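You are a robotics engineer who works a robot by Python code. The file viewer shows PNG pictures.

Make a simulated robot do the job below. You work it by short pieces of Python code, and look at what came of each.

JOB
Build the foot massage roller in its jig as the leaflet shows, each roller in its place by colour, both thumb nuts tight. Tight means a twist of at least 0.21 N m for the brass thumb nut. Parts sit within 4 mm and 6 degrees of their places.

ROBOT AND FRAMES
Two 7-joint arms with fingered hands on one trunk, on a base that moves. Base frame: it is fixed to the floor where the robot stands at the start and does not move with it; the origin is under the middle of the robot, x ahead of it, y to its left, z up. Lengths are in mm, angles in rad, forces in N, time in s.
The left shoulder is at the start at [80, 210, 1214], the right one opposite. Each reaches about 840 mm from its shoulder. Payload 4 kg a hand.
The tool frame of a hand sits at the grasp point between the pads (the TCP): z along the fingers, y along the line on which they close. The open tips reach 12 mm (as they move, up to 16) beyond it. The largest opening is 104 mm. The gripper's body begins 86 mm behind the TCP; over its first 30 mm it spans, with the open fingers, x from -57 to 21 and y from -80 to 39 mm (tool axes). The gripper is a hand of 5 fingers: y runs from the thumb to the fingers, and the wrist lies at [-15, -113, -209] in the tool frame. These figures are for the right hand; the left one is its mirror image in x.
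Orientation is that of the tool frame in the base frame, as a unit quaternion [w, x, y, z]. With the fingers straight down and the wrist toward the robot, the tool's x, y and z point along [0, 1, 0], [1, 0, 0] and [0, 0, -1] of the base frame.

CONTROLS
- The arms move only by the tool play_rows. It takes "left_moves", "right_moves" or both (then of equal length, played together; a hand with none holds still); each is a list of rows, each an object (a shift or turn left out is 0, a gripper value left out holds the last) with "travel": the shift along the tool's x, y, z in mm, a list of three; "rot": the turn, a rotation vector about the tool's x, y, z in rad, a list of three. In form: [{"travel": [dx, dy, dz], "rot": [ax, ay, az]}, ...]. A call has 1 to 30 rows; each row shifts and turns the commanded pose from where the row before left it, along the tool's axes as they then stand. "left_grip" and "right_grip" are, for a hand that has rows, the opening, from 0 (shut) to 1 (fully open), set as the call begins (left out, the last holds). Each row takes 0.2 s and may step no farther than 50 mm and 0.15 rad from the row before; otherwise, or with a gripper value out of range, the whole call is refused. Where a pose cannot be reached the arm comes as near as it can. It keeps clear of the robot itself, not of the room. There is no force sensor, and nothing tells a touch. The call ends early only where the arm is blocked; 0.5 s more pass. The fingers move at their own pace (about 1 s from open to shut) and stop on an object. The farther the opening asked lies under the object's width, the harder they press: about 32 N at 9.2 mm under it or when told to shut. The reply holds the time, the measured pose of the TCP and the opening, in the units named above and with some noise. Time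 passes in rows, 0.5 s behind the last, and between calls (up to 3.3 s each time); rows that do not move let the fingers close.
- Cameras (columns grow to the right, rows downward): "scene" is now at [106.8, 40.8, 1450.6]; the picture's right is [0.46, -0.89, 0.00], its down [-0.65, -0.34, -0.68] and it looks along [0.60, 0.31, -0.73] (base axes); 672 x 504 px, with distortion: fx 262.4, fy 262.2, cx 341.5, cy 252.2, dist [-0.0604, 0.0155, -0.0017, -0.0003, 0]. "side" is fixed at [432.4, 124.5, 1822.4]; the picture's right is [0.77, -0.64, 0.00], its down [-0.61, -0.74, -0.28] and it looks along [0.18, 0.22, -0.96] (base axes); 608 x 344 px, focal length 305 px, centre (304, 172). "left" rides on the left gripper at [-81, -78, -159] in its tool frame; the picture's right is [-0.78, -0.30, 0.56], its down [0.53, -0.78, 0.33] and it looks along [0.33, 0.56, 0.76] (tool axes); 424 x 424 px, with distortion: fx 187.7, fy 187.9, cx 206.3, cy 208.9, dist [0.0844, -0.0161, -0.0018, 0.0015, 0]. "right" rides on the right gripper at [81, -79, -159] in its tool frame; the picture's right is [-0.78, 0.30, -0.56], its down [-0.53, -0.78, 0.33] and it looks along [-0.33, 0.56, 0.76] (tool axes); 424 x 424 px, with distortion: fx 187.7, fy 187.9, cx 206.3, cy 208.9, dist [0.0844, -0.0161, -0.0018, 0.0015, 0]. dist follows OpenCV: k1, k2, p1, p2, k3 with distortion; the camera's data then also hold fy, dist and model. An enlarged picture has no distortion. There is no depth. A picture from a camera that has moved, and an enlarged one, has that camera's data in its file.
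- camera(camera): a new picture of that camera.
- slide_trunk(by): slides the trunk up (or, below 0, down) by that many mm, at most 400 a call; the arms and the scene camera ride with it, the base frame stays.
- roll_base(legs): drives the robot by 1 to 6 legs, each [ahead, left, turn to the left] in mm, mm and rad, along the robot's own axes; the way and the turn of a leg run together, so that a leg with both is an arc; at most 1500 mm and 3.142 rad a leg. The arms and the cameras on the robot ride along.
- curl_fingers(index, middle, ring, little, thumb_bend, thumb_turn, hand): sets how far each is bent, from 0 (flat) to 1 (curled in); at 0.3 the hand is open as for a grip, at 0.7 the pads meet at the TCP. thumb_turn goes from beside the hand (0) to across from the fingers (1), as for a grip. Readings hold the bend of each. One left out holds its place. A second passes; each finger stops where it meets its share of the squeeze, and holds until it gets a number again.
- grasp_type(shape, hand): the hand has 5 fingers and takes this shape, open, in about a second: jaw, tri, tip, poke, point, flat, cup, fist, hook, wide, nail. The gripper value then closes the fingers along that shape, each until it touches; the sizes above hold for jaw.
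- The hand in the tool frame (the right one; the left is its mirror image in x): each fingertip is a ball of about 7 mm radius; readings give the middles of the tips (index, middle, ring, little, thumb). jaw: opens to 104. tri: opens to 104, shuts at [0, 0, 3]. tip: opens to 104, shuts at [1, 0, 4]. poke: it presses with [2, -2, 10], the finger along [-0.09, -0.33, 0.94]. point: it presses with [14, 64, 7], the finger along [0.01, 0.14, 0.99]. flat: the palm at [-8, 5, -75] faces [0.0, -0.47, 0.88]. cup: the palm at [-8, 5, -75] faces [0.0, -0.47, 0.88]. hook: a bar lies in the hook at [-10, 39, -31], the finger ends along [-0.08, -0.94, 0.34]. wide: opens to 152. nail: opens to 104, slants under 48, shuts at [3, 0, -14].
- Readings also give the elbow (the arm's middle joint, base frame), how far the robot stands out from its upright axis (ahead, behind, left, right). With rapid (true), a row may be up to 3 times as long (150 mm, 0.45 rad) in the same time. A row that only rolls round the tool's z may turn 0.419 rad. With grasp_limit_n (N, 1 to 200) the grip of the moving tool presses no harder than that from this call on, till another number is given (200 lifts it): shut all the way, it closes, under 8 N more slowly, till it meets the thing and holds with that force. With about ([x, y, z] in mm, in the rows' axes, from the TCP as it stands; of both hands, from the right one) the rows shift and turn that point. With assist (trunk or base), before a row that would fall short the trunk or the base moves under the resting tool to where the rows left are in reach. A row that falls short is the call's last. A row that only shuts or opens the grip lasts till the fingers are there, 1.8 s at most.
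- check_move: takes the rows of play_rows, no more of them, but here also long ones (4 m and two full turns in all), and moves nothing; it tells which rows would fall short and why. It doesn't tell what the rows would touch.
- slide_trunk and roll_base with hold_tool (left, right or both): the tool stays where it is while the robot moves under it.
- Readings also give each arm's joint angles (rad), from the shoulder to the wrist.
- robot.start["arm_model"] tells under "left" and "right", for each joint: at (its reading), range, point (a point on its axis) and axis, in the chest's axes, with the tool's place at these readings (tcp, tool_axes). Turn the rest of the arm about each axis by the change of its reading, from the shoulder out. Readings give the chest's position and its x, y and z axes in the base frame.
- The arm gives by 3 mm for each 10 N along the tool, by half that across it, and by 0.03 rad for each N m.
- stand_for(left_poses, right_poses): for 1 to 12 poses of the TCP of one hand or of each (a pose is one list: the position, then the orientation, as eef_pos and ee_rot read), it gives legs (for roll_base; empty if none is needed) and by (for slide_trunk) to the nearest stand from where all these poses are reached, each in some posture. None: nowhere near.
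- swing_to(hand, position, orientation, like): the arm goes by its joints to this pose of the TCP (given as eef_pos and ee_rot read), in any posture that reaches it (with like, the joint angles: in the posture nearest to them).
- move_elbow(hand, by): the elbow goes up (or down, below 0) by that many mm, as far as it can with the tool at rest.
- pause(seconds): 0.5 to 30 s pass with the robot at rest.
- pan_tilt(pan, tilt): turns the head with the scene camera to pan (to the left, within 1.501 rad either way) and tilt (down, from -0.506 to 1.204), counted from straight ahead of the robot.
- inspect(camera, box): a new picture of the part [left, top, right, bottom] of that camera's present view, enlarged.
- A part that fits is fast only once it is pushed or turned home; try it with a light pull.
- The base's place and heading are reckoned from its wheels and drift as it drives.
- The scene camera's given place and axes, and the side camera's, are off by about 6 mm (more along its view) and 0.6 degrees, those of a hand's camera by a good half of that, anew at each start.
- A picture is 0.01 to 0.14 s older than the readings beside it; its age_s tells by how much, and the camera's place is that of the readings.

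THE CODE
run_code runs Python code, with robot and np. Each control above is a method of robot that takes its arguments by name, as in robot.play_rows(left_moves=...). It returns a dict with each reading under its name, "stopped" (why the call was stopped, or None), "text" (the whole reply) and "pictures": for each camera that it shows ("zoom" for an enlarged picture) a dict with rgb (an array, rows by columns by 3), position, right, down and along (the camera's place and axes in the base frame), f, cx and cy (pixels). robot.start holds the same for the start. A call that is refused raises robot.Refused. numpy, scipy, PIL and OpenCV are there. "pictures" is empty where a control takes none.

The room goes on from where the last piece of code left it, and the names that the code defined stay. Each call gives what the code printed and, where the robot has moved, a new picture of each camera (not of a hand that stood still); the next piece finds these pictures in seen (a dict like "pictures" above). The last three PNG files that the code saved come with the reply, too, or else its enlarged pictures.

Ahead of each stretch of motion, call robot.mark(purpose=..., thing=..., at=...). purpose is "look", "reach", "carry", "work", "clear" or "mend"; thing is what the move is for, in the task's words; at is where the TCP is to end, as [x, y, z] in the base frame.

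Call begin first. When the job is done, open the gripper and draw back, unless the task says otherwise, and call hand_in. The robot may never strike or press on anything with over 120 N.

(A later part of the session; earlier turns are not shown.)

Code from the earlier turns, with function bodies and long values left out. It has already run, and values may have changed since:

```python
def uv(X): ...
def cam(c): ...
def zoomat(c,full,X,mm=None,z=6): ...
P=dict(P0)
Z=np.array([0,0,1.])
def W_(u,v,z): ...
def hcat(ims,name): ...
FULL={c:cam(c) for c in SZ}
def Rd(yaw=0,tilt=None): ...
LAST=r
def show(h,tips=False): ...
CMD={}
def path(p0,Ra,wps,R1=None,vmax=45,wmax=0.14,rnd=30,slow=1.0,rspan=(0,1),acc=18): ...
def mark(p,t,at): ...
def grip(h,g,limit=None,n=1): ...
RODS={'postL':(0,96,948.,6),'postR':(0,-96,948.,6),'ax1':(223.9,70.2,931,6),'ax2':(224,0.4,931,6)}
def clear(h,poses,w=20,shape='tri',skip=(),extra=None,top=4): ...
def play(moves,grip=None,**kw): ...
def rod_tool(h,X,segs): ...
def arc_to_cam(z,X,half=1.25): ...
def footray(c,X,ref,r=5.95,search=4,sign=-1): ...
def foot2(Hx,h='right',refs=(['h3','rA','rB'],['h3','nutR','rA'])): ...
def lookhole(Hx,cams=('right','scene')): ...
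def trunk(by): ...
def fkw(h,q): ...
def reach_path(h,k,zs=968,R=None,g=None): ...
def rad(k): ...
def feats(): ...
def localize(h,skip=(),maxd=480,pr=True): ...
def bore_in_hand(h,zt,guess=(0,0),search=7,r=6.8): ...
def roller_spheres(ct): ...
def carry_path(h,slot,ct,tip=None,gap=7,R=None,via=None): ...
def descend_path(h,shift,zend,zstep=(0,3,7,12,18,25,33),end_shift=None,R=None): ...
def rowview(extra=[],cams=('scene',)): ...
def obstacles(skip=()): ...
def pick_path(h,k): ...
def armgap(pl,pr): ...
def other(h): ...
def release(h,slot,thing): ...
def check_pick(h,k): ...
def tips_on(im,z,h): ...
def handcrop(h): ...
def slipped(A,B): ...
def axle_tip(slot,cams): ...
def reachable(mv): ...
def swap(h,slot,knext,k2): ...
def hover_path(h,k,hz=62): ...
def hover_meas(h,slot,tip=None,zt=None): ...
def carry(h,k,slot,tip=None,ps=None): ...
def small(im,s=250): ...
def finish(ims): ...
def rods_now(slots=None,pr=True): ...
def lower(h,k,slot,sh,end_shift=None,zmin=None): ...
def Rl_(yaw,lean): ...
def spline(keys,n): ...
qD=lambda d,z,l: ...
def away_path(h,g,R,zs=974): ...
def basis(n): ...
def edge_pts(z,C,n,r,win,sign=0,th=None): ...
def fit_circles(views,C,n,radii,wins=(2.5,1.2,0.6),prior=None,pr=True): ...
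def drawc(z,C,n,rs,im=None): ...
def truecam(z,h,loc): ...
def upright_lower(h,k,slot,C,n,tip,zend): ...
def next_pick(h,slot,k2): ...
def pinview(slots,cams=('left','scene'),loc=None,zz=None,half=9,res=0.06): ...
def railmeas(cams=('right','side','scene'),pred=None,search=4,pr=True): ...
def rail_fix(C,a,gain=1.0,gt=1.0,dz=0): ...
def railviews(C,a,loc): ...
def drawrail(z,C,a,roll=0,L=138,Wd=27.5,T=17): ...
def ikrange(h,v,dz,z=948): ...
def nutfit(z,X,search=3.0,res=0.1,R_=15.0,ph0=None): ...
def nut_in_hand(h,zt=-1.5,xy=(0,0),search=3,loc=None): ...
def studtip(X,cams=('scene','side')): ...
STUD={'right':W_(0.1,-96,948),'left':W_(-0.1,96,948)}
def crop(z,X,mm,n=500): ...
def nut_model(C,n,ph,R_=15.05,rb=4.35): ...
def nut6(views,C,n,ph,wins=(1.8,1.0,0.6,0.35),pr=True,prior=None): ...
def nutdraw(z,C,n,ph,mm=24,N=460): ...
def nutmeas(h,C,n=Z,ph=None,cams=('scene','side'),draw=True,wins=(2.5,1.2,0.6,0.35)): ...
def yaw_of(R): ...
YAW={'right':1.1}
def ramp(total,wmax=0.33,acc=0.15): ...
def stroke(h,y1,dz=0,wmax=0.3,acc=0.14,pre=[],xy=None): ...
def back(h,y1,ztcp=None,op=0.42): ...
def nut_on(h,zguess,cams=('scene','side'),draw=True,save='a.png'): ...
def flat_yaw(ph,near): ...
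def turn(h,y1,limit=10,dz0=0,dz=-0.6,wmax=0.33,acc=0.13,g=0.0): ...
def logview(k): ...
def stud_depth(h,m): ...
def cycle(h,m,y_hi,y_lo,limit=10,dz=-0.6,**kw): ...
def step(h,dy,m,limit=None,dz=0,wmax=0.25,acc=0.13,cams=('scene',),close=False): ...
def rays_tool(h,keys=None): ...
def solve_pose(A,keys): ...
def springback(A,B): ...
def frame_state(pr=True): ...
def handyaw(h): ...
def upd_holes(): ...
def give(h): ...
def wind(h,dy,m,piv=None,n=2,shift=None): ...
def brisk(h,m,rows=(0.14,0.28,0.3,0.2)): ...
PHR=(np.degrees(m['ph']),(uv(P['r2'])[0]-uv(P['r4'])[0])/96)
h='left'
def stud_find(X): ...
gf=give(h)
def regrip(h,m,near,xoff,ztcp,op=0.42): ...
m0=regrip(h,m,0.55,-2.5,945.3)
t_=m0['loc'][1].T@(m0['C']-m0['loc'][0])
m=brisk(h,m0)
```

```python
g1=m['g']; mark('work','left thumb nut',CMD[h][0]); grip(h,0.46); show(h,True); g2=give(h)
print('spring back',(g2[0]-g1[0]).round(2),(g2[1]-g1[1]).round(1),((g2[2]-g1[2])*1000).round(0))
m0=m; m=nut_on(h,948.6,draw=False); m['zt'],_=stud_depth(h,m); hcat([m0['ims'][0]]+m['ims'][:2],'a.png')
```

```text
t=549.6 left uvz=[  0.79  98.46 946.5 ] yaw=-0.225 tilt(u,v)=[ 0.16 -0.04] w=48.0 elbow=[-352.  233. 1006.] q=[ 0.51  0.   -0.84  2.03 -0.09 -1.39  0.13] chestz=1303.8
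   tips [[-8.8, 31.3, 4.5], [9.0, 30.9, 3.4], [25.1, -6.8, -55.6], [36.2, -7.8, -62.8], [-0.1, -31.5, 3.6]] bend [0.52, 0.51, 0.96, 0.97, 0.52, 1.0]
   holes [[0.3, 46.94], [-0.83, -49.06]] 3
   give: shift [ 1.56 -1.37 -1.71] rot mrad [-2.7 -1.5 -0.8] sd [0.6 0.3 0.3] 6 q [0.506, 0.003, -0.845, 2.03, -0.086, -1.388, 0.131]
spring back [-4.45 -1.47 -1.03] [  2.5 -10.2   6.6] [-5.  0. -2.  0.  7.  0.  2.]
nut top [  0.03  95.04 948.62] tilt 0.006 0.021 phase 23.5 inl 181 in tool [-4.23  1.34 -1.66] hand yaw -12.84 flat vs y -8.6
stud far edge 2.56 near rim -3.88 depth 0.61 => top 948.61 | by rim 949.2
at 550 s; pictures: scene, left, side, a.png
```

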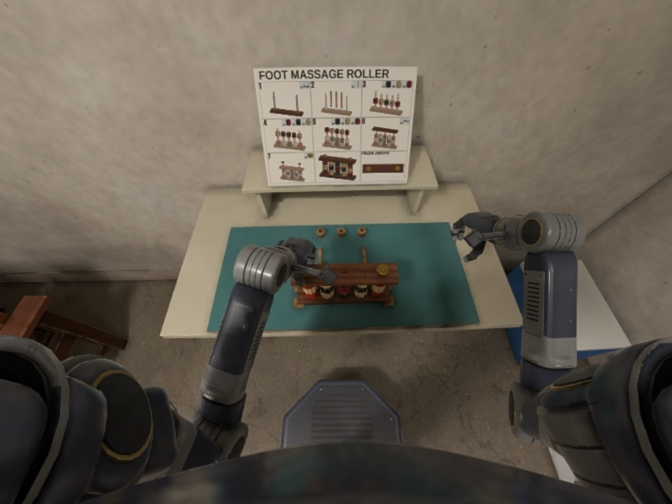

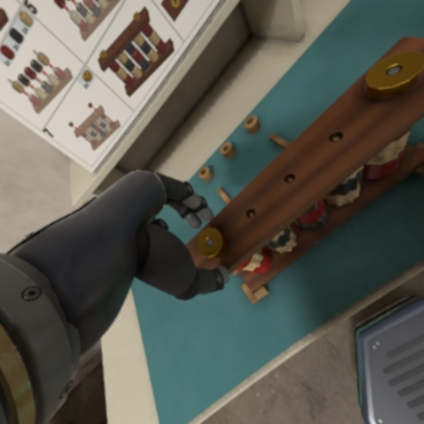

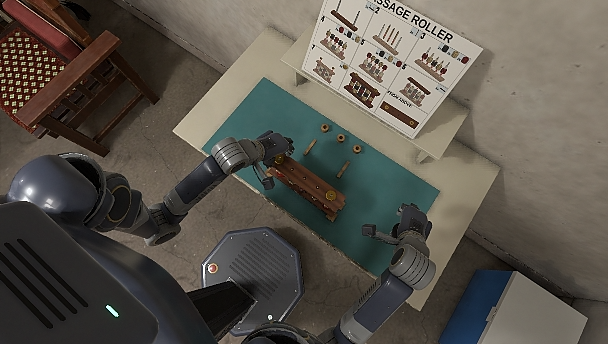

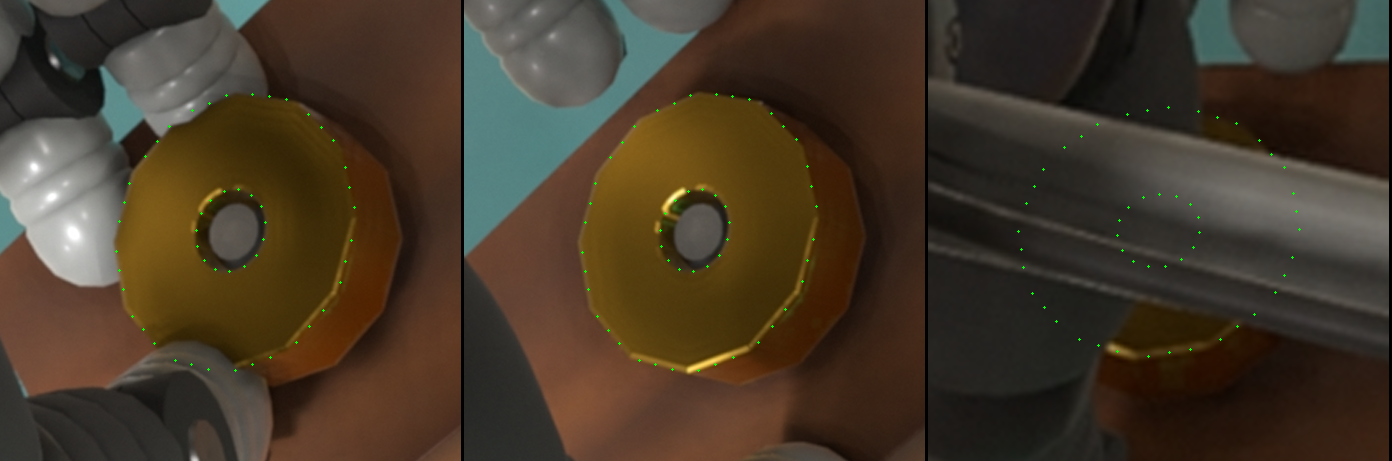

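```python
STUD['left']=W_(0.6,95.2,948)
m0=regrip(h,m,0.55,0.4,945.0)
t_=m0['loc'][1].T@(m0['C']-m0['loc'][0]); hcat(m0['ims'][:2],'a.png'); assert -2.0<t_[0]<1.2 and abs(t_[1])<3.5
grip(h,0.14,30); show(h,True)
m=brisk(h,m0,rows=(0.17,0.32,0.3)); print('give change',(m['g'][0]-m0['g'][0]).round(2),(m['g'][1]-m0['g'][1]).round(1))
```

```text
t=551.6 left uvz=[ -1.71  94.88 946.  ] yaw=0.669 tilt(u,v)=[0.16 0.03] w=43.7 elbow=[-258.  249. 1014.] q=[ 0.16  0.3  -0.95  1.83 -0.43 -1.92  1.31] chestz=1303.6
   holes [[0.41, 46.95], [-0.8, -49.05]] 2
   give: shift [ 0.46 -1.47 -1.  ] rot mrad [-3.2 -2.1  2.1] sd [1.2 0.9 0.7] 4 q [0.159, 0.304, -0.953, 1.833, -0.426, -1.915, 1.314]
nut top [  0.33  95.31 948.46] tilt -0.008 0.016 phase 23.4 inl 79 in tool [ 0.17  1.52 -2.35] hand yaw 38.41 flat vs y -0.0
stud far edge 2.52 near rim -3.84 depth 0.65 => top 948.65 | by rim 949.28
t=553.7 left uvz=[  0.13  95.22 945.5 ] yaw=0.669 tilt(u,v)=[0.16 0.03] w=20.1 elbow=[-258.  249. 1014.] q=[ 0.16  0.3  -0.95  1.83 -0.43 -1.91  1.32] chestz=1303.5
   tips [[-9.2, 15.5, 3.5], [9.6, 17.5, 3.7], [25.2, -4.9, -65.0], [37.4, -6.1, -69.8], [0.3, -17.8, 1.6]] bend [0.64, 0.62, 1.0, 1.0, 0.6, 1.0]
t=554.8 left uvz=[  0.75  95.57 945.9 ] yaw=-0.112 tilt(u,v)=[-0.06  0.09] w=20.8 elbow=[-346.  234. 1005.] q=[ 0.52  0.02 -0.93  2.02 -0.19 -1.41  0.3 ] chestz=1303.5
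   tips [[-9.2, 15.5, 3.5], [11.4, 15.0, 2.5], [25.0, -4.2, -65.7], [37.3, -6.2, -70.3], [-11.4, -15.8, 1.8]] bend [0.64, 0.65, 1.0, 1.0, 0.62, 0.96]
   holes [[0.84, 47.1], [-0.73, -48.9]] 3
   give: shift [ 1.57  0.14 -1.5 ] rot mrad [ 1.1  2.3 -6.1] sd [0.6 0.4 0.3] 6 q [0.517, 0.016, -0.927, 2.025, -0.187, -1.414, 0.3]
nut top [  0.49  95.23 948.85] tilt -0.02 0.005 phase 22.3 inl 83 in tool [-1.12 -0.36 -2.35] hand yaw -6.36 flat vs y 13.6
stud far edge 2.64 near rim -3.96 depth 0.49 => top 948.49 | by rim 948.96
   turned 45.3 nut phase change -1.12
give change [ 1.11  1.62 -0.5 ] [ 4.3  4.4 -8.2]
at 555 s; pictures: scene, left, side, a.png
```

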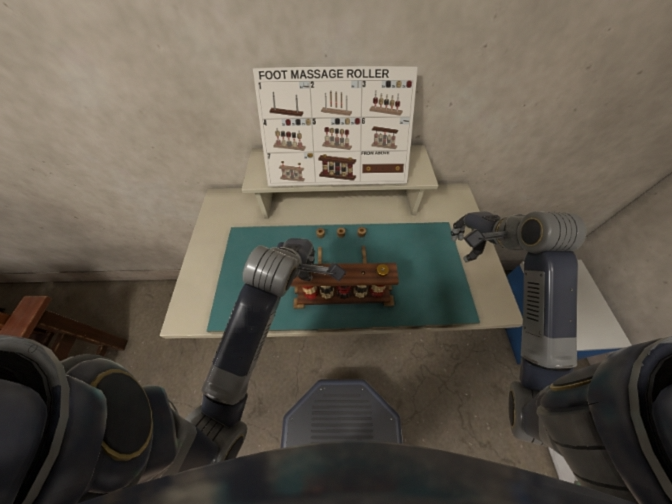

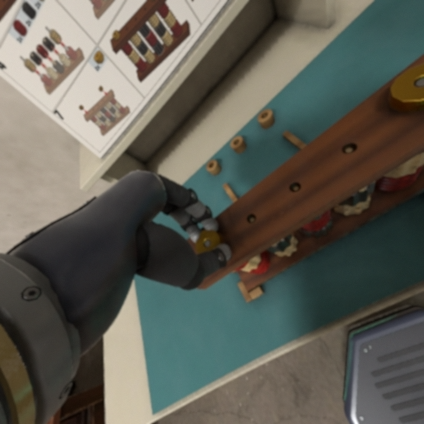

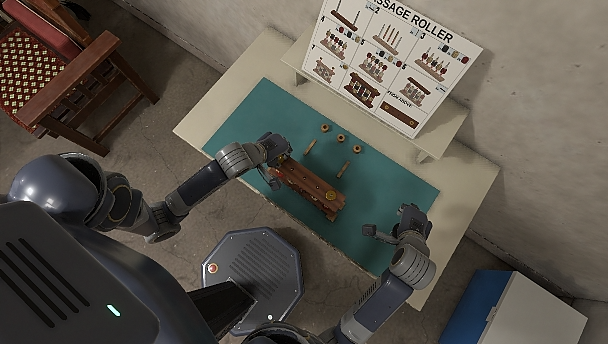

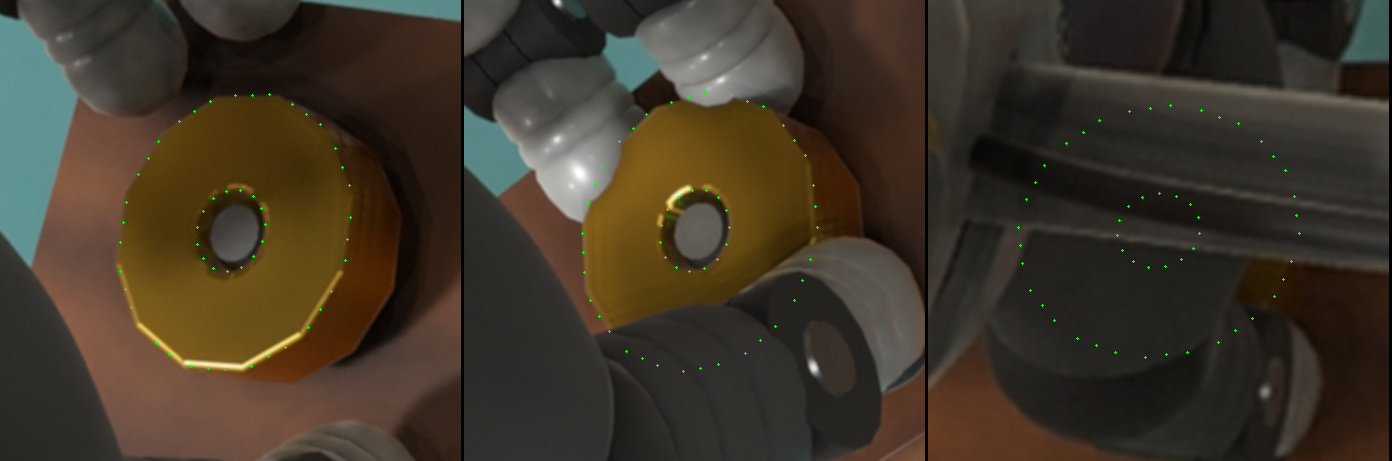

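```python
m0=m; g1=m['g']; grip(h,0.185,30); show(h,True); g2=give(h)
print('change',(g2[0]-g1[0]).round(2),(g2[1]-g1[1]).round(1),((g2[2]-g1[2])*1000).round(0))
m=nut_on(h,948.6,draw=False); m['g']=g2; m['zt']=948.6; print('phase change',round((np.degrees(m['ph']-m0['ph'])+15)%30-15,2)); hcat([m0['ims'][0]]+m['ims'][:1],'a.png')
```

```text
t=555.5 left uvz=[ -0.59  91.68 946.9 ] yaw=-0.114 tilt(u,v)=[ 0.13 -0.19] w=21.1 elbow=[-346.  234. 1005.] q=[ 0.51  0.02 -0.93  2.03 -0.18 -1.41  0.3 ] chestz=1305.4
   tips [[-8.4, 15.1, 2.8], [8.2, 18.0, 3.7], [25.0, -4.2, -65.7], [37.3, -6.2, -70.3], [-4.8, -18.0, 2.7]] bend [0.64, 0.61, 1.0, 1.0, 0.62, 0.99]
   holes [[0.86, 48.52], [-0.27, -47.48]] 3
   give: shift [-2.71 -1.72 -2.8 ] rot mrad [-1.1 -2.2 -3.9] sd [0.6 0.4 0.3] 6 q [0.513, 0.017, -0.929, 2.026, -0.185, -1.414, 0.304]
change [-4.28 -1.87 -1.3 ] [-2.2 -4.6  2.2] [-4.  1. -2.  1.  2.  0.  4.]
nut top [  0.7   96.83 948.3 ] tilt -0.004 -0.008 phase 20.7 inl 81 in tool [ 4.75  1.48 -0.66] hand yaw -6.48 flat vs y 12.2
phase change -1.54
at 556 s; pictures: scene, left, side, a.png
```

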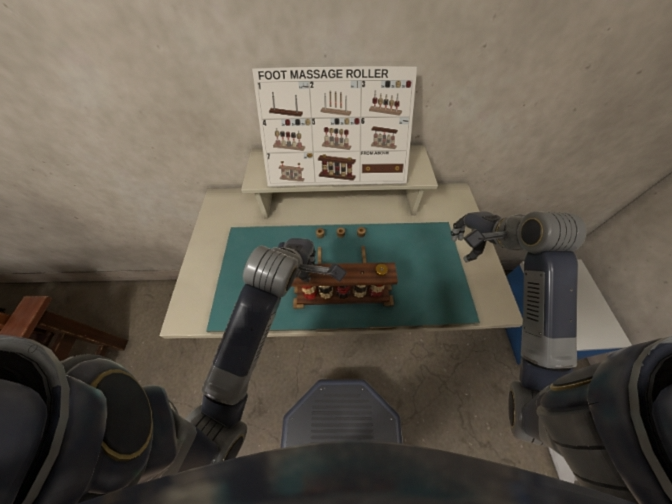

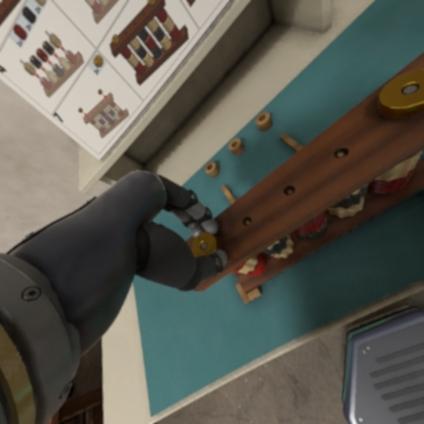

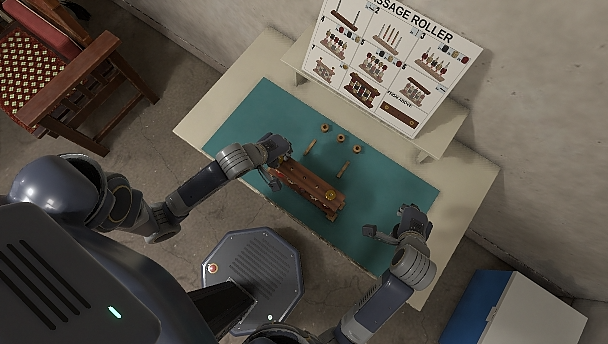

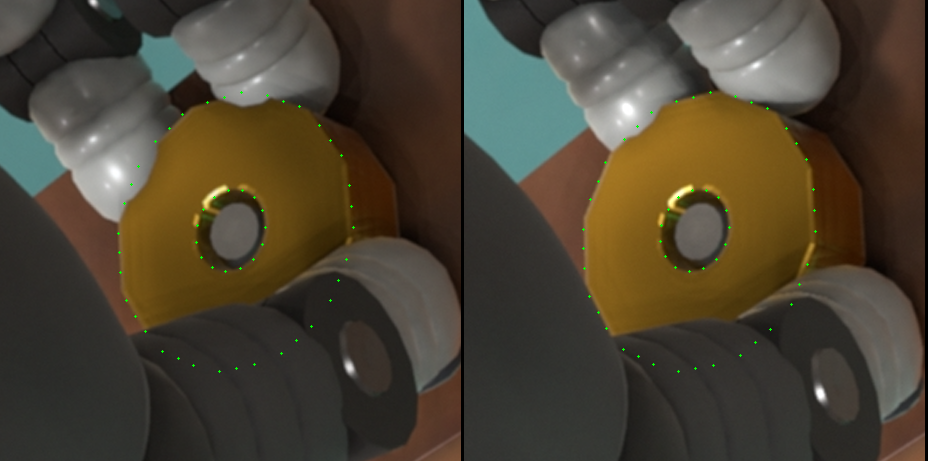

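```python
STUD['left']=W_(0.6,96.4,948)
m0=regrip(h,m,0.55,-0.6,945.0)
print('phase change on release',round((np.degrees(m0['ph']-m['ph'])+15)%30-15,2))
grip(h,0.15,28); show(h,True)
t_=np.array(LAST[h+'_fingertips']); print('nut x by fingers',-(t_[0,1]-t_[1,1])*0.87+(t_[0,0]+t_[1,0])/2)
mc=nut_on(h,948.6,draw=False); gc=give(h); hcat([m0['ims'][0],mc['ims'][0]],'a.png')
```

```text
t=558.7 left uvz=[ -0.4  96.7 945.8] yaw=0.627 tilt(u,v)=[0.22 0.12] w=43.4 elbow=[-265.  253. 1014.] q=[ 0.2   0.29 -0.98  1.85 -0.43 -1.88  1.27] chestz=1303.7
   holes [[0.96, 48.5], [-0.24, -47.5]] 2
   give: shift [ 0.86 -1.89 -1.1 ] rot mrad [-3.7  0.1 -4.1] sd [1.2 0.9 0.7] 4 q [0.201, 0.286, -0.983, 1.852, -0.428, -1.883, 1.269]
nut top [  0.86  96.96 948.13] tilt -0.007 0.009 phase 20.0 inl 87 in tool [-1.14  2.12 -2.26] hand yaw 35.94 flat vs y -1.0
stud far edge 2.48 near rim -3.96 depth 0.7 => top 948.7 | by rim 949.16
phase change on release -0.75
t=560.8 left uvz=[ -0.33  96.58 945.8 ] yaw=0.625 tilt(u,v)=[0.13 0.19] w=20.4 elbow=[-265.  253. 1014.] q=[ 0.2   0.29 -0.98  1.85 -0.43 -1.88  1.27] chestz=1303.6
   tips [[-9.4, 17.6, 3.9], [8.8, 18.1, 4.4], [25.2, -6.9, -63.7], [35.6, -7.6, -70.1], [-0.1, -18.8, 2.0]] bend [0.63, 0.62, 1.0, 1.0, 0.61, 1.0]
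nut x by fingers 0.13500000000000018
nut top [  0.71  96.38 948.88] tilt -0.011 0.013 phase 20.1 inl 64 in tool [-1.38  1.7  -2.99] hand yaw 35.83 flat vs y -0.8
   holes [[0.96, 48.51], [-0.29, -47.49]] 2
   give: shift [ 0.72 -1.94 -1.21] rot mrad [-2.8  2.4 -2.1] sd [1.2 0.9 0.7] 4 q [0.201, 0.286, -0.983, 1.852, -0.428, -1.883, 1.267]
at 561 s; pictures: scene, left, side, a.png
```

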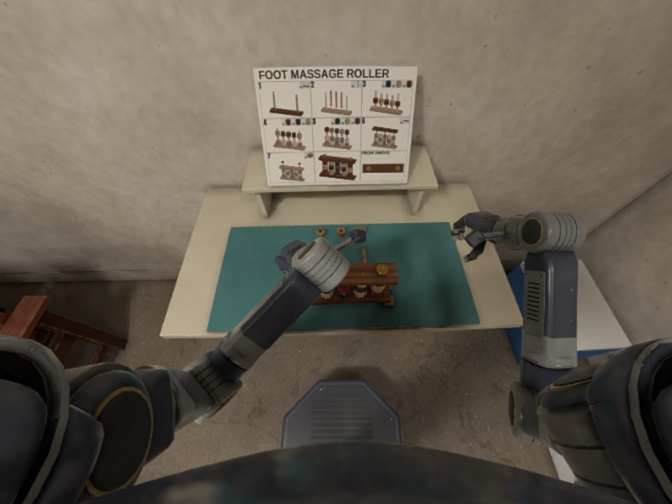

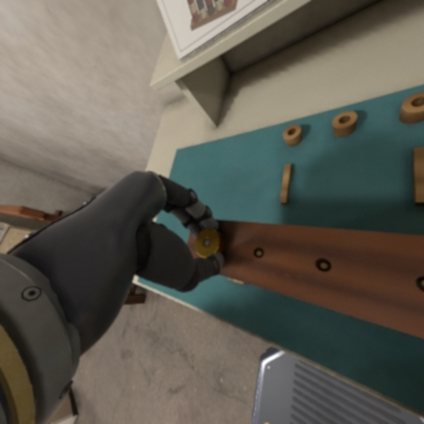

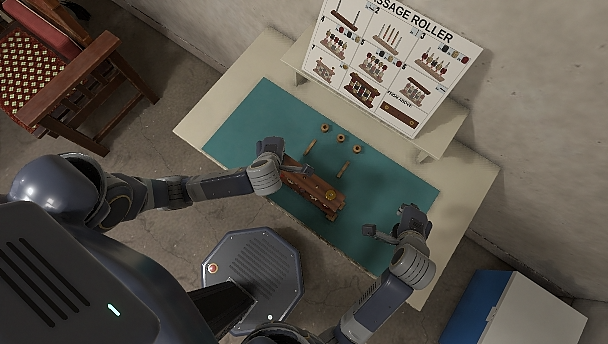

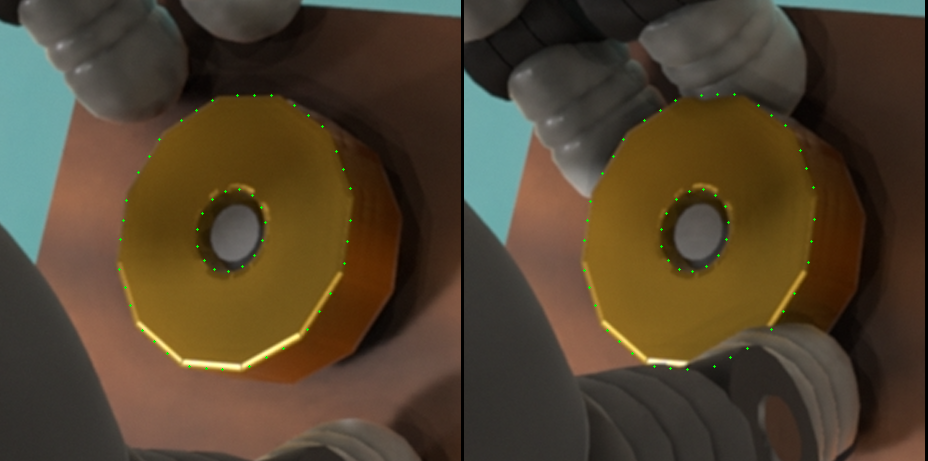

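```python
a_,b_=CMD[h]; rows=np.cumsum((0.14,0.28,0.3,0.2)); sh=Rd(YAW[h]-0.6)@np.array([1.0,0,0])
ps=[(a_+sh*x/rows[-1],Rd(YAW[h]-x)) for x in rows]; assert reachable({h:ps})
mark('work','left thumb nut',ps[-1][0]); play({h:ps}); YAW[h]-=rows[-1]; show(h,True)
g=give(h); m=nut_on(h,948.6,draw=False); m['g']=g; m['zt']=948.6
print('phase change',round((np.degrees(m['ph']-mc['ph'])+15)%30-15,2)); hcat([mc['ims'][0]]+m['ims'][:2],'a.png')
```

```text
t=562.1 left uvz=[ -0.85  99.3  947.4 ] yaw=-0.293 tilt(u,v)=[0. 0.] w=18.6 elbow=[-351.  231. 1004.] q=[ 0.58  0.01 -0.89  2.03 -0.02 -1.39  0.04] chestz=1303.1
   tips [[-10.5, 18.1, 4.0], [10.8, 14.9, 2.5], [26.0, -4.2, -66.1], [36.9, -6.0, -69.7], [-3.9, -16.4, 3.5]] bend [0.61, 0.64, 1.0, 1.0, 0.62, 1.0]
   holes [[1.03, 48.35], [-0.44, -47.65]] 3
   give: shift [ 2.3  -2.74 -3.66] rot mrad [-0.2  0.7 -4.8] sd [0.6 0.3 0.3] 6 q [0.583, 0.007, -0.888, 2.033, -0.019, -1.391, 0.037]
nut top [  0.74  96.44 948.93] tilt -0.001 0.003 phase 19.8 inl 119 in tool [-3.66  3.37 -0.4 ] hand yaw -16.7 flat vs y -8.5
phase change -0.28
at 562 s; pictures: scene, left, side, a.png
```

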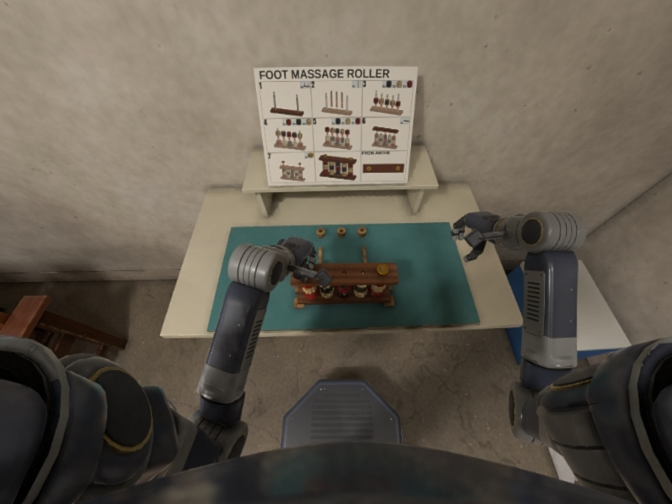

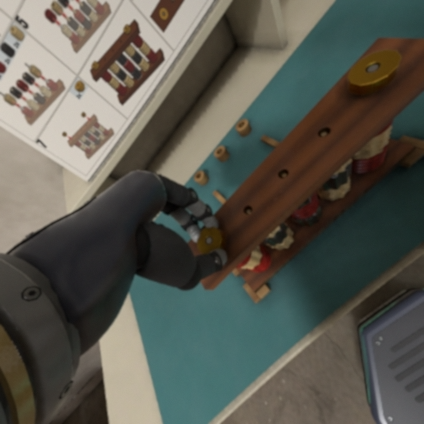

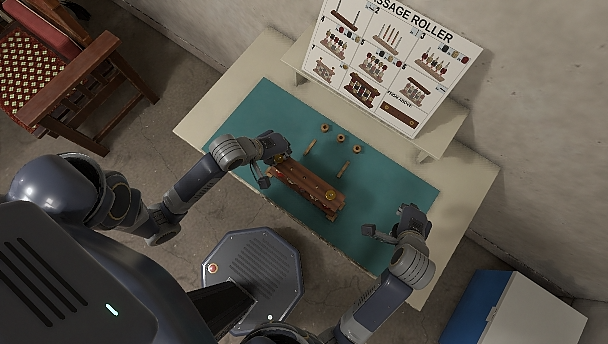

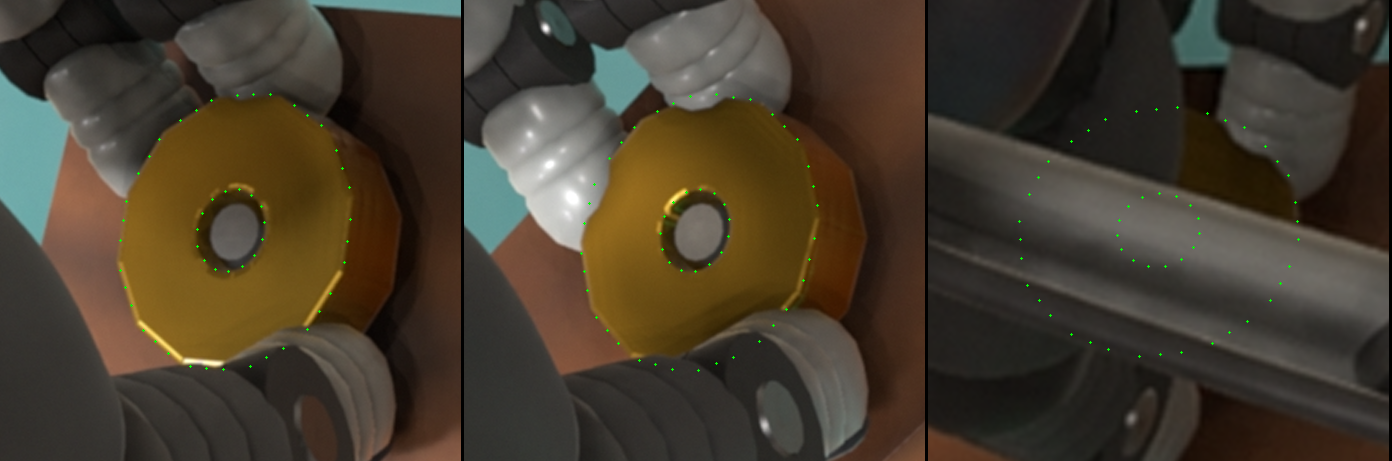

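```python
def final_stroke(h,m0,rows=(0.22,0.4,0.36),g=0.12):
    grip(h,g,200); show(h,True)
    a_,b_=CMD[h]; r=np.cumsum(rows); ps=[(a_,Rd(YAW[h]-x)) for x in r]; assert reachable({h:ps})
    mark('work',h+' thumb nut',a_); play({h:ps}); YAW[h]-=r[-1]; show(h,True)
    g1=give(h); m1=nut_on(h,948.6,draw=False)
    grip(h,0.46); g2=give(h); print('spring back',(g2[0]-g1[0]).round(2),(g2[1]-g1[1]).round(1),((g2[2]-g1[2])*1000).round(0))
    m2=nut_on(h,948.6,draw=False); m2['zt']=948.6
    print('phase change loaded/free',[round((np.degrees(x['ph']-m0['ph'])+15)%30-15,2) for x in(m1,m2)]); hcat([m0['ims'][0],m1['ims'][0],m2['ims'][0]],'a.png'); return m2
m0=regrip(h,m,0.55,-0.3,944.6)
t_=m0['loc'][1].T@(m0['C']-m0['loc'][0]); assert -2.3<t_[0]<1.2 and abs(t_[1])<3.5
m=final_stroke(h,m0)
```

```text
t=565.2 left uvz=[ -0.62  96.66 945.8 ] yaw=0.605 tilt(u,v)=[0.07 0.09] w=43.6 elbow=[-267.  254. 1016.] q=[ 0.23  0.28 -1.    1.86 -0.42 -1.87  1.25] chestz=1304.1
   holes [[0.96, 48.28], [-0.42, -47.72]] 2
   give: shift [ 2.15 -1.26 -1.54] rot mrad [-0.5  3.4  2.2] sd [0.7 0.7 0.4] 5 q [0.225, 0.284, -1.005, 1.859, -0.419, -1.871, 1.255]
nut top [  0.97  96.73 948.08] tilt -0.003 0.011 phase 19.2 inl 84 in tool [-2.41  1.58 -2.37] hand yaw 34.65 flat vs y -0.5
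stud far edge 2.52 near rim -3.96 depth 0.65 => top 948.65 | by rim 949.11
Traceback (most recent call last):
  File "code192", line 10, in <module>
    t_=m0['loc'][1].T@(m0['C']-m0['loc'][0]); assert -2.3<t_[0]<1.2 and abs(t_[1])<3.5
                                                     ^^^^^^^^^^^^^^^^^^^^^^^^^^^^^^^^^
AssertionError
at 565 s; pictures: scene, left, side, 3858_zoom.png, 3860_zoom.png, 3861_zoom.png
```

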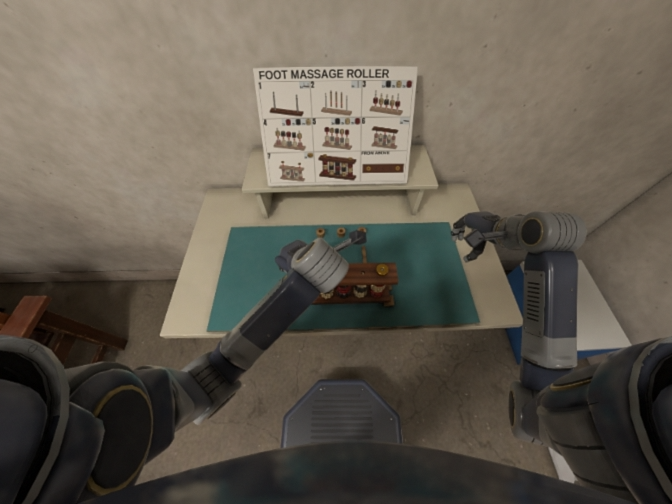

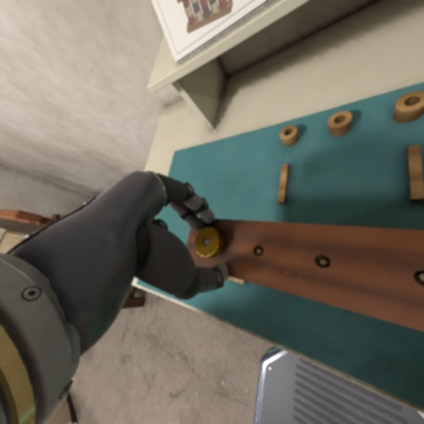

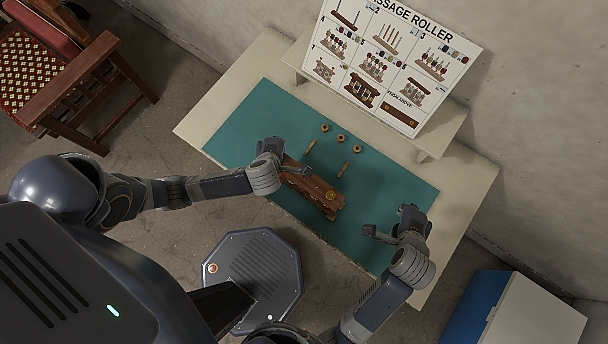

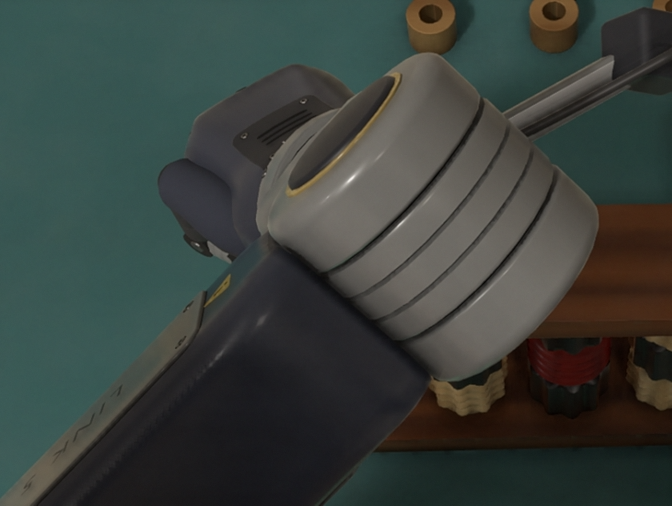

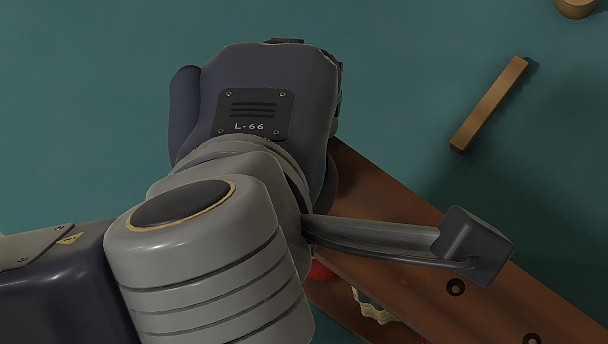

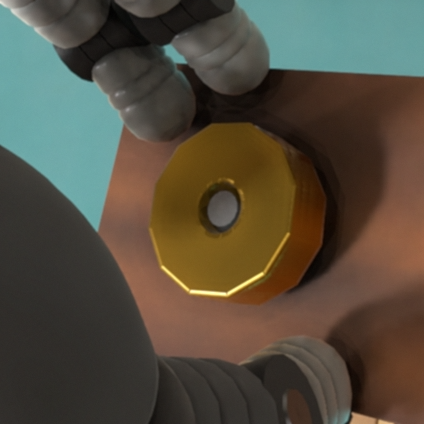

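```python
m=final_stroke(h,m0)
```

```text
t=567.3 left uvz=[ -0.85  96.2  947.  ] yaw=0.608 tilt(u,v)=[0.16 0.03] w=17.4 elbow=[-267.  254. 1016.] q=[ 0.22  0.28 -1.    1.86 -0.42 -1.87  1.25] chestz=1304.0
   tips [[-10.3, 17.4, 3.8], [10.2, 17.4, 4.0], [24.5, -6.7, -65.1], [35.9, -5.5, -70.2], [-1.7, -17.4, 2.9]] bend [0.62, 0.63, 1.0, 1.0, 0.62, 1.0]
t=568.4 left uvz=[ -0.28  89.74 947.2 ] yaw=-0.379 tilt(u,v)=[0.2 0.1] w=17.2 elbow=[-349.  232. 1001.] q=[ 0.63  0.02 -0.92  2.03  0.04 -1.39 -0.04] chestz=1303.9
   tips [[-8.3, 8.1, 0.7], [9.7, 16.9, 4.1], [25.0, -3.9, -65.8], [37.0, -6.0, -70.9], [-9.1, -9.6, -0.3]] bend [0.71, 0.62, 1.0, 1.0, 0.65, 0.98]
   holes [[1.77, 49.75], [1.02, -46.25]] 3
   give: shift [-6.63  1.21 -2.13] rot mrad [-3.3  3.4  6.3] sd [0.6 0.3 0.3] 6 q [0.627, 0.017, -0.923, 2.026, 0.044, -1.386, -0.042]
nut top [  1.15  98.16 948.25] tilt -0.027 0.022 phase 19.1 inl 43 in tool [ 8.27 -1.2  -1.41] hand yaw -21.73 flat vs y -4.2
   holes [[1.12, 48.64], [0.12, -47.36]] 3
   give: shift [-0.   -2.36 -3.43] rot mrad [1.7 3.4 1.9] sd [0.6 0.3 0.3] 6 q [0.63, 0.017, -0.915, 2.026, 0.047, -1.393, -0.051]
spring back [ 6.63 -3.57 -1.29] [ 5.  -0.1 -4.4] [ 3.  0.  8.  0.  3. -7. -9.]
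nut top [  0.8   96.75 948.41] tilt -0.0 0.024 phase 18.9 inl 184 in tool [ 0.22  2.53 -0.51] hand yaw -21.47 flat vs y -4.7
phase change loaded/free [np.float64(-0.11), np.float64(-0.28)]
at 570 s; pictures: scene, left, side, a.png
```

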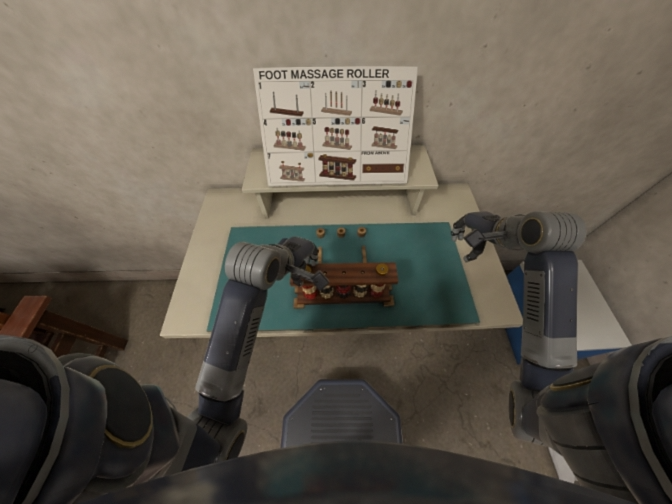

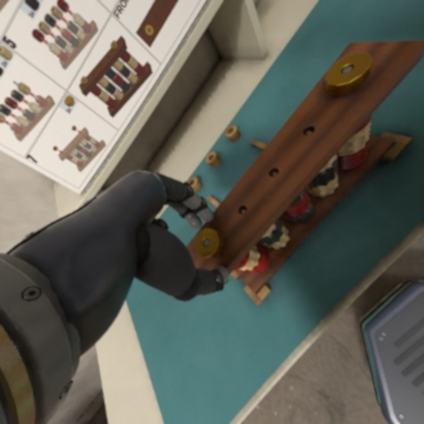

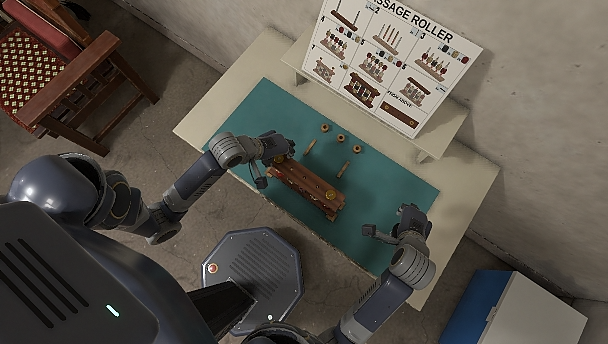

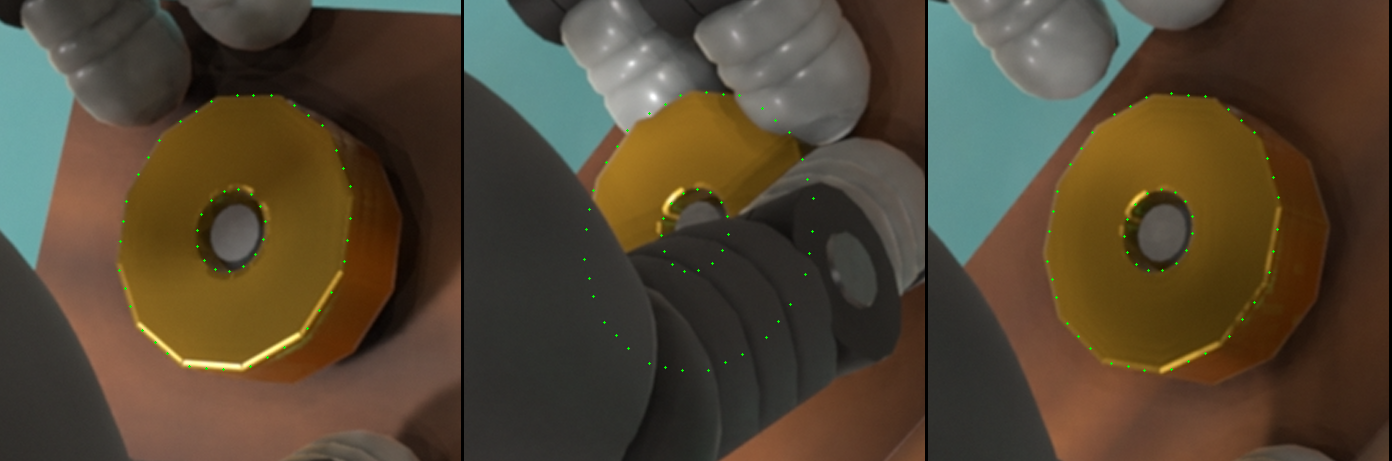

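```python
PHL=(np.degrees(m['ph']),(uv(P['r2'])[0]-uv(P['r4'])[0])/96)
c0,Rc0=CMD['left']; RESTL=W_(30,290,990); RODS['nutLon']=(0.8,96.7,949,15.5)
ps=path(c0,Rc0,[c0+50*Z,RESTL],Rd(-0.1),rspan=(0.15,1),vmax=42,acc=14,slow=1.2,rnd=25)
cl=clear('left',ps,48,skip=('table','postL'),top=3); print(len(ps),cl); assert cl[0][1][0]>1 and reachable({'left':ps})
mark('clear','left thumb nut',RESTL); play({'left':ps}); show('left')
upd_holes()
def nut_free(S):
    views=[]; C=np.r_[S[:2],948.6]
    for c in('scene','side'): FULL[c]=cam(c); views.append((zoomat(c,FULL[c],C,mm=24),1))
    f=nutfit(views[0][0],C,search=3,res=0.15); C,n,ph,inl=nut6(views,f['W'],Z,np.radians(f['ph']),wins=(1.2,0.6,0.35),prior=lambda c,nn:np.r_[nn[:2]*8,(c[2]-948.6)*0.1])
    return dict(C=C,ph=ph,n=n,ims=[nutdraw(z,C,n,ph) for z,_ in views])
nR=nut_free(W_(0,-95.3,948)); nL=nut_free(W_(0.8,96.7,948)); print(PHR,PHL)
FULL['scene']=cam('scene'); hcat([nL['ims'][0],nR['ims'][0],zoomat('scene',FULL['scene'],W_(0,0,880),mm=110)['rgb']],'a.png')
```

```text
8 [('nutLon', (9.5, 0, [-0.0, -31.0, 3.0])), ('toprail', (14.4, 0, [-0.0, -31.0, 3.0])), ('a1', (34.1, 0, [-9.0, 31.0, 3.0]))]
t=572.9 left uvz=[ 30.03 288.19 992.4 ] yaw=-0.103 tilt(u,v)=[-0.2   0.28] w=47.9 elbow=[-311.  277. 1007.] q=[ 0.96  0.24 -0.65  2.02  0.35 -1.58 -0.24] chestz=1303.2
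   holes [[1.08, 48.59], [0.18, -47.41]] 3
nut top [  0.9  -95.24 948.26] tilt -0.031 0.014 phase 11.2 inl 179 207 bottom [  1.36 -95.46 933.27]
nut top [  0.78  96.65 948.6 ] tilt -0.033 0.014 phase 19.7 inl 160 210 bottom [  1.28  96.44 933.61]
(np.float64(10.595477212809108), np.float64(0.01199154765381677)) (np.float64(18.884868010208955), np.float64(0.010429731987388995))
at 573 s; pictures: scene, left, side, a.png
```

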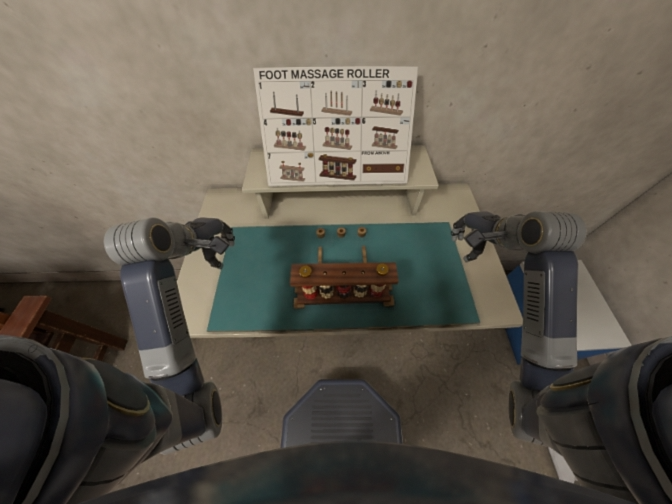

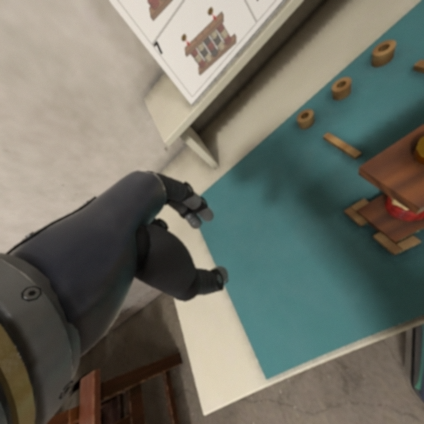

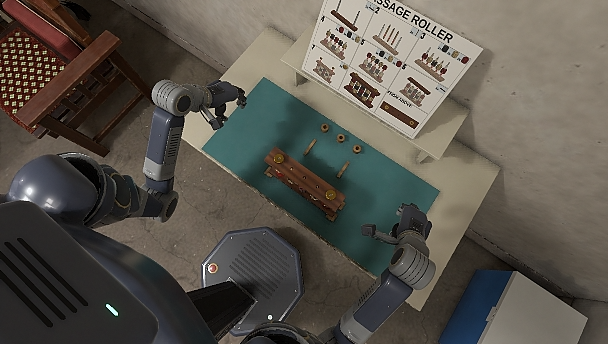

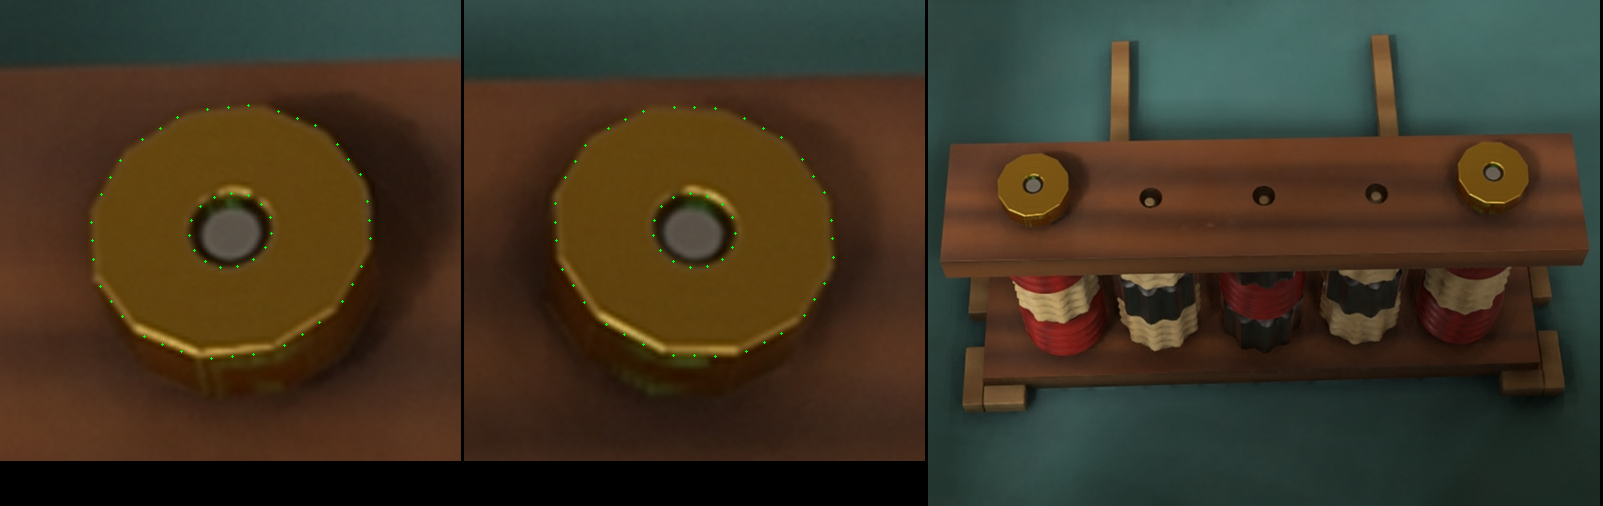

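```python
h='right'; STUD[h]=W_(0.9,-95.25,948); y1=flat_yaw(nR['ph'],0.55); tg=W_(0.9,-95.6,951.2); RODS['nutRon']=(0.9,-95.25,949,15.5)
c0,Rc0=CMD[h]; ps=path(c0,Rc0,[np.r_[tg[:2],992],tg],Rd(y1),rspan=(0,0.75),vmax=40,acc=14,slow=2.2,rnd=22)
cl=clear(h,[(p_-4*Z,R_) for p_,R_ in ps],46,skip=('table','postR'),top=3); print(len(ps),y1,cl); assert cl[0][1][0]>1 and reachable({h:ps})
mark('reach','right thumb nut',tg); play({h:ps}); YAW[h]=y1; show(h,True)
gf=give(h); m0=nut_on(h,948.6,draw=False); m0['zt']=948.6; m0['g']=gf; hcat(m0['ims'][:2],'a.png')
```

```text
10 0.4572901639879876 [('toprail', (3.1, 9, [0.0, -30.0, 3.0])), ('nutRon', (7.2, 9, [0.0, -30.0, 3.0])), ('st_postR', (22.9, 9, [0.0, -30.0, 3.0]))]
t=575.3 right uvz=[ -0.17 -96.18 948.9 ] yaw=0.458 tilt(u,v)=[-0.09  0.07] w=45.8 elbow=[-340. -249. 1007.] q=[ 1.1   0.18 -1.38  2.    0.27 -1.38 -0.11] chestz=1305.4
   tips [[9.3, 29.8, 3.4], [-9.2, 29.8, 4.1], [-24.5, -6.9, -55.4], [-35.5, -8.4, -61.4], [-0.7, -31.3, 3.6]] bend [0.52, 0.52, 0.95, 0.96, 0.52, 1.0]
   holes [[1.08, 48.6], [0.19, -47.4]] 3
   give: shift [-1.   -1.24  2.19] rot mrad [ 3.3  3.2 -2. ] sd [0.8 0.5 0.5] 5 q [1.096, 0.183, -1.379, 1.998, 0.272, -1.384, -0.108]
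nut top [  0.93 -95.19 948.36] tilt -0.006 0.007 phase 11.5 inl 147 in tool [1.35 1.4  0.49] hand yaw 26.31 flat vs y 0.2
at 575 s; pictures: scene, right, side, a.png
```

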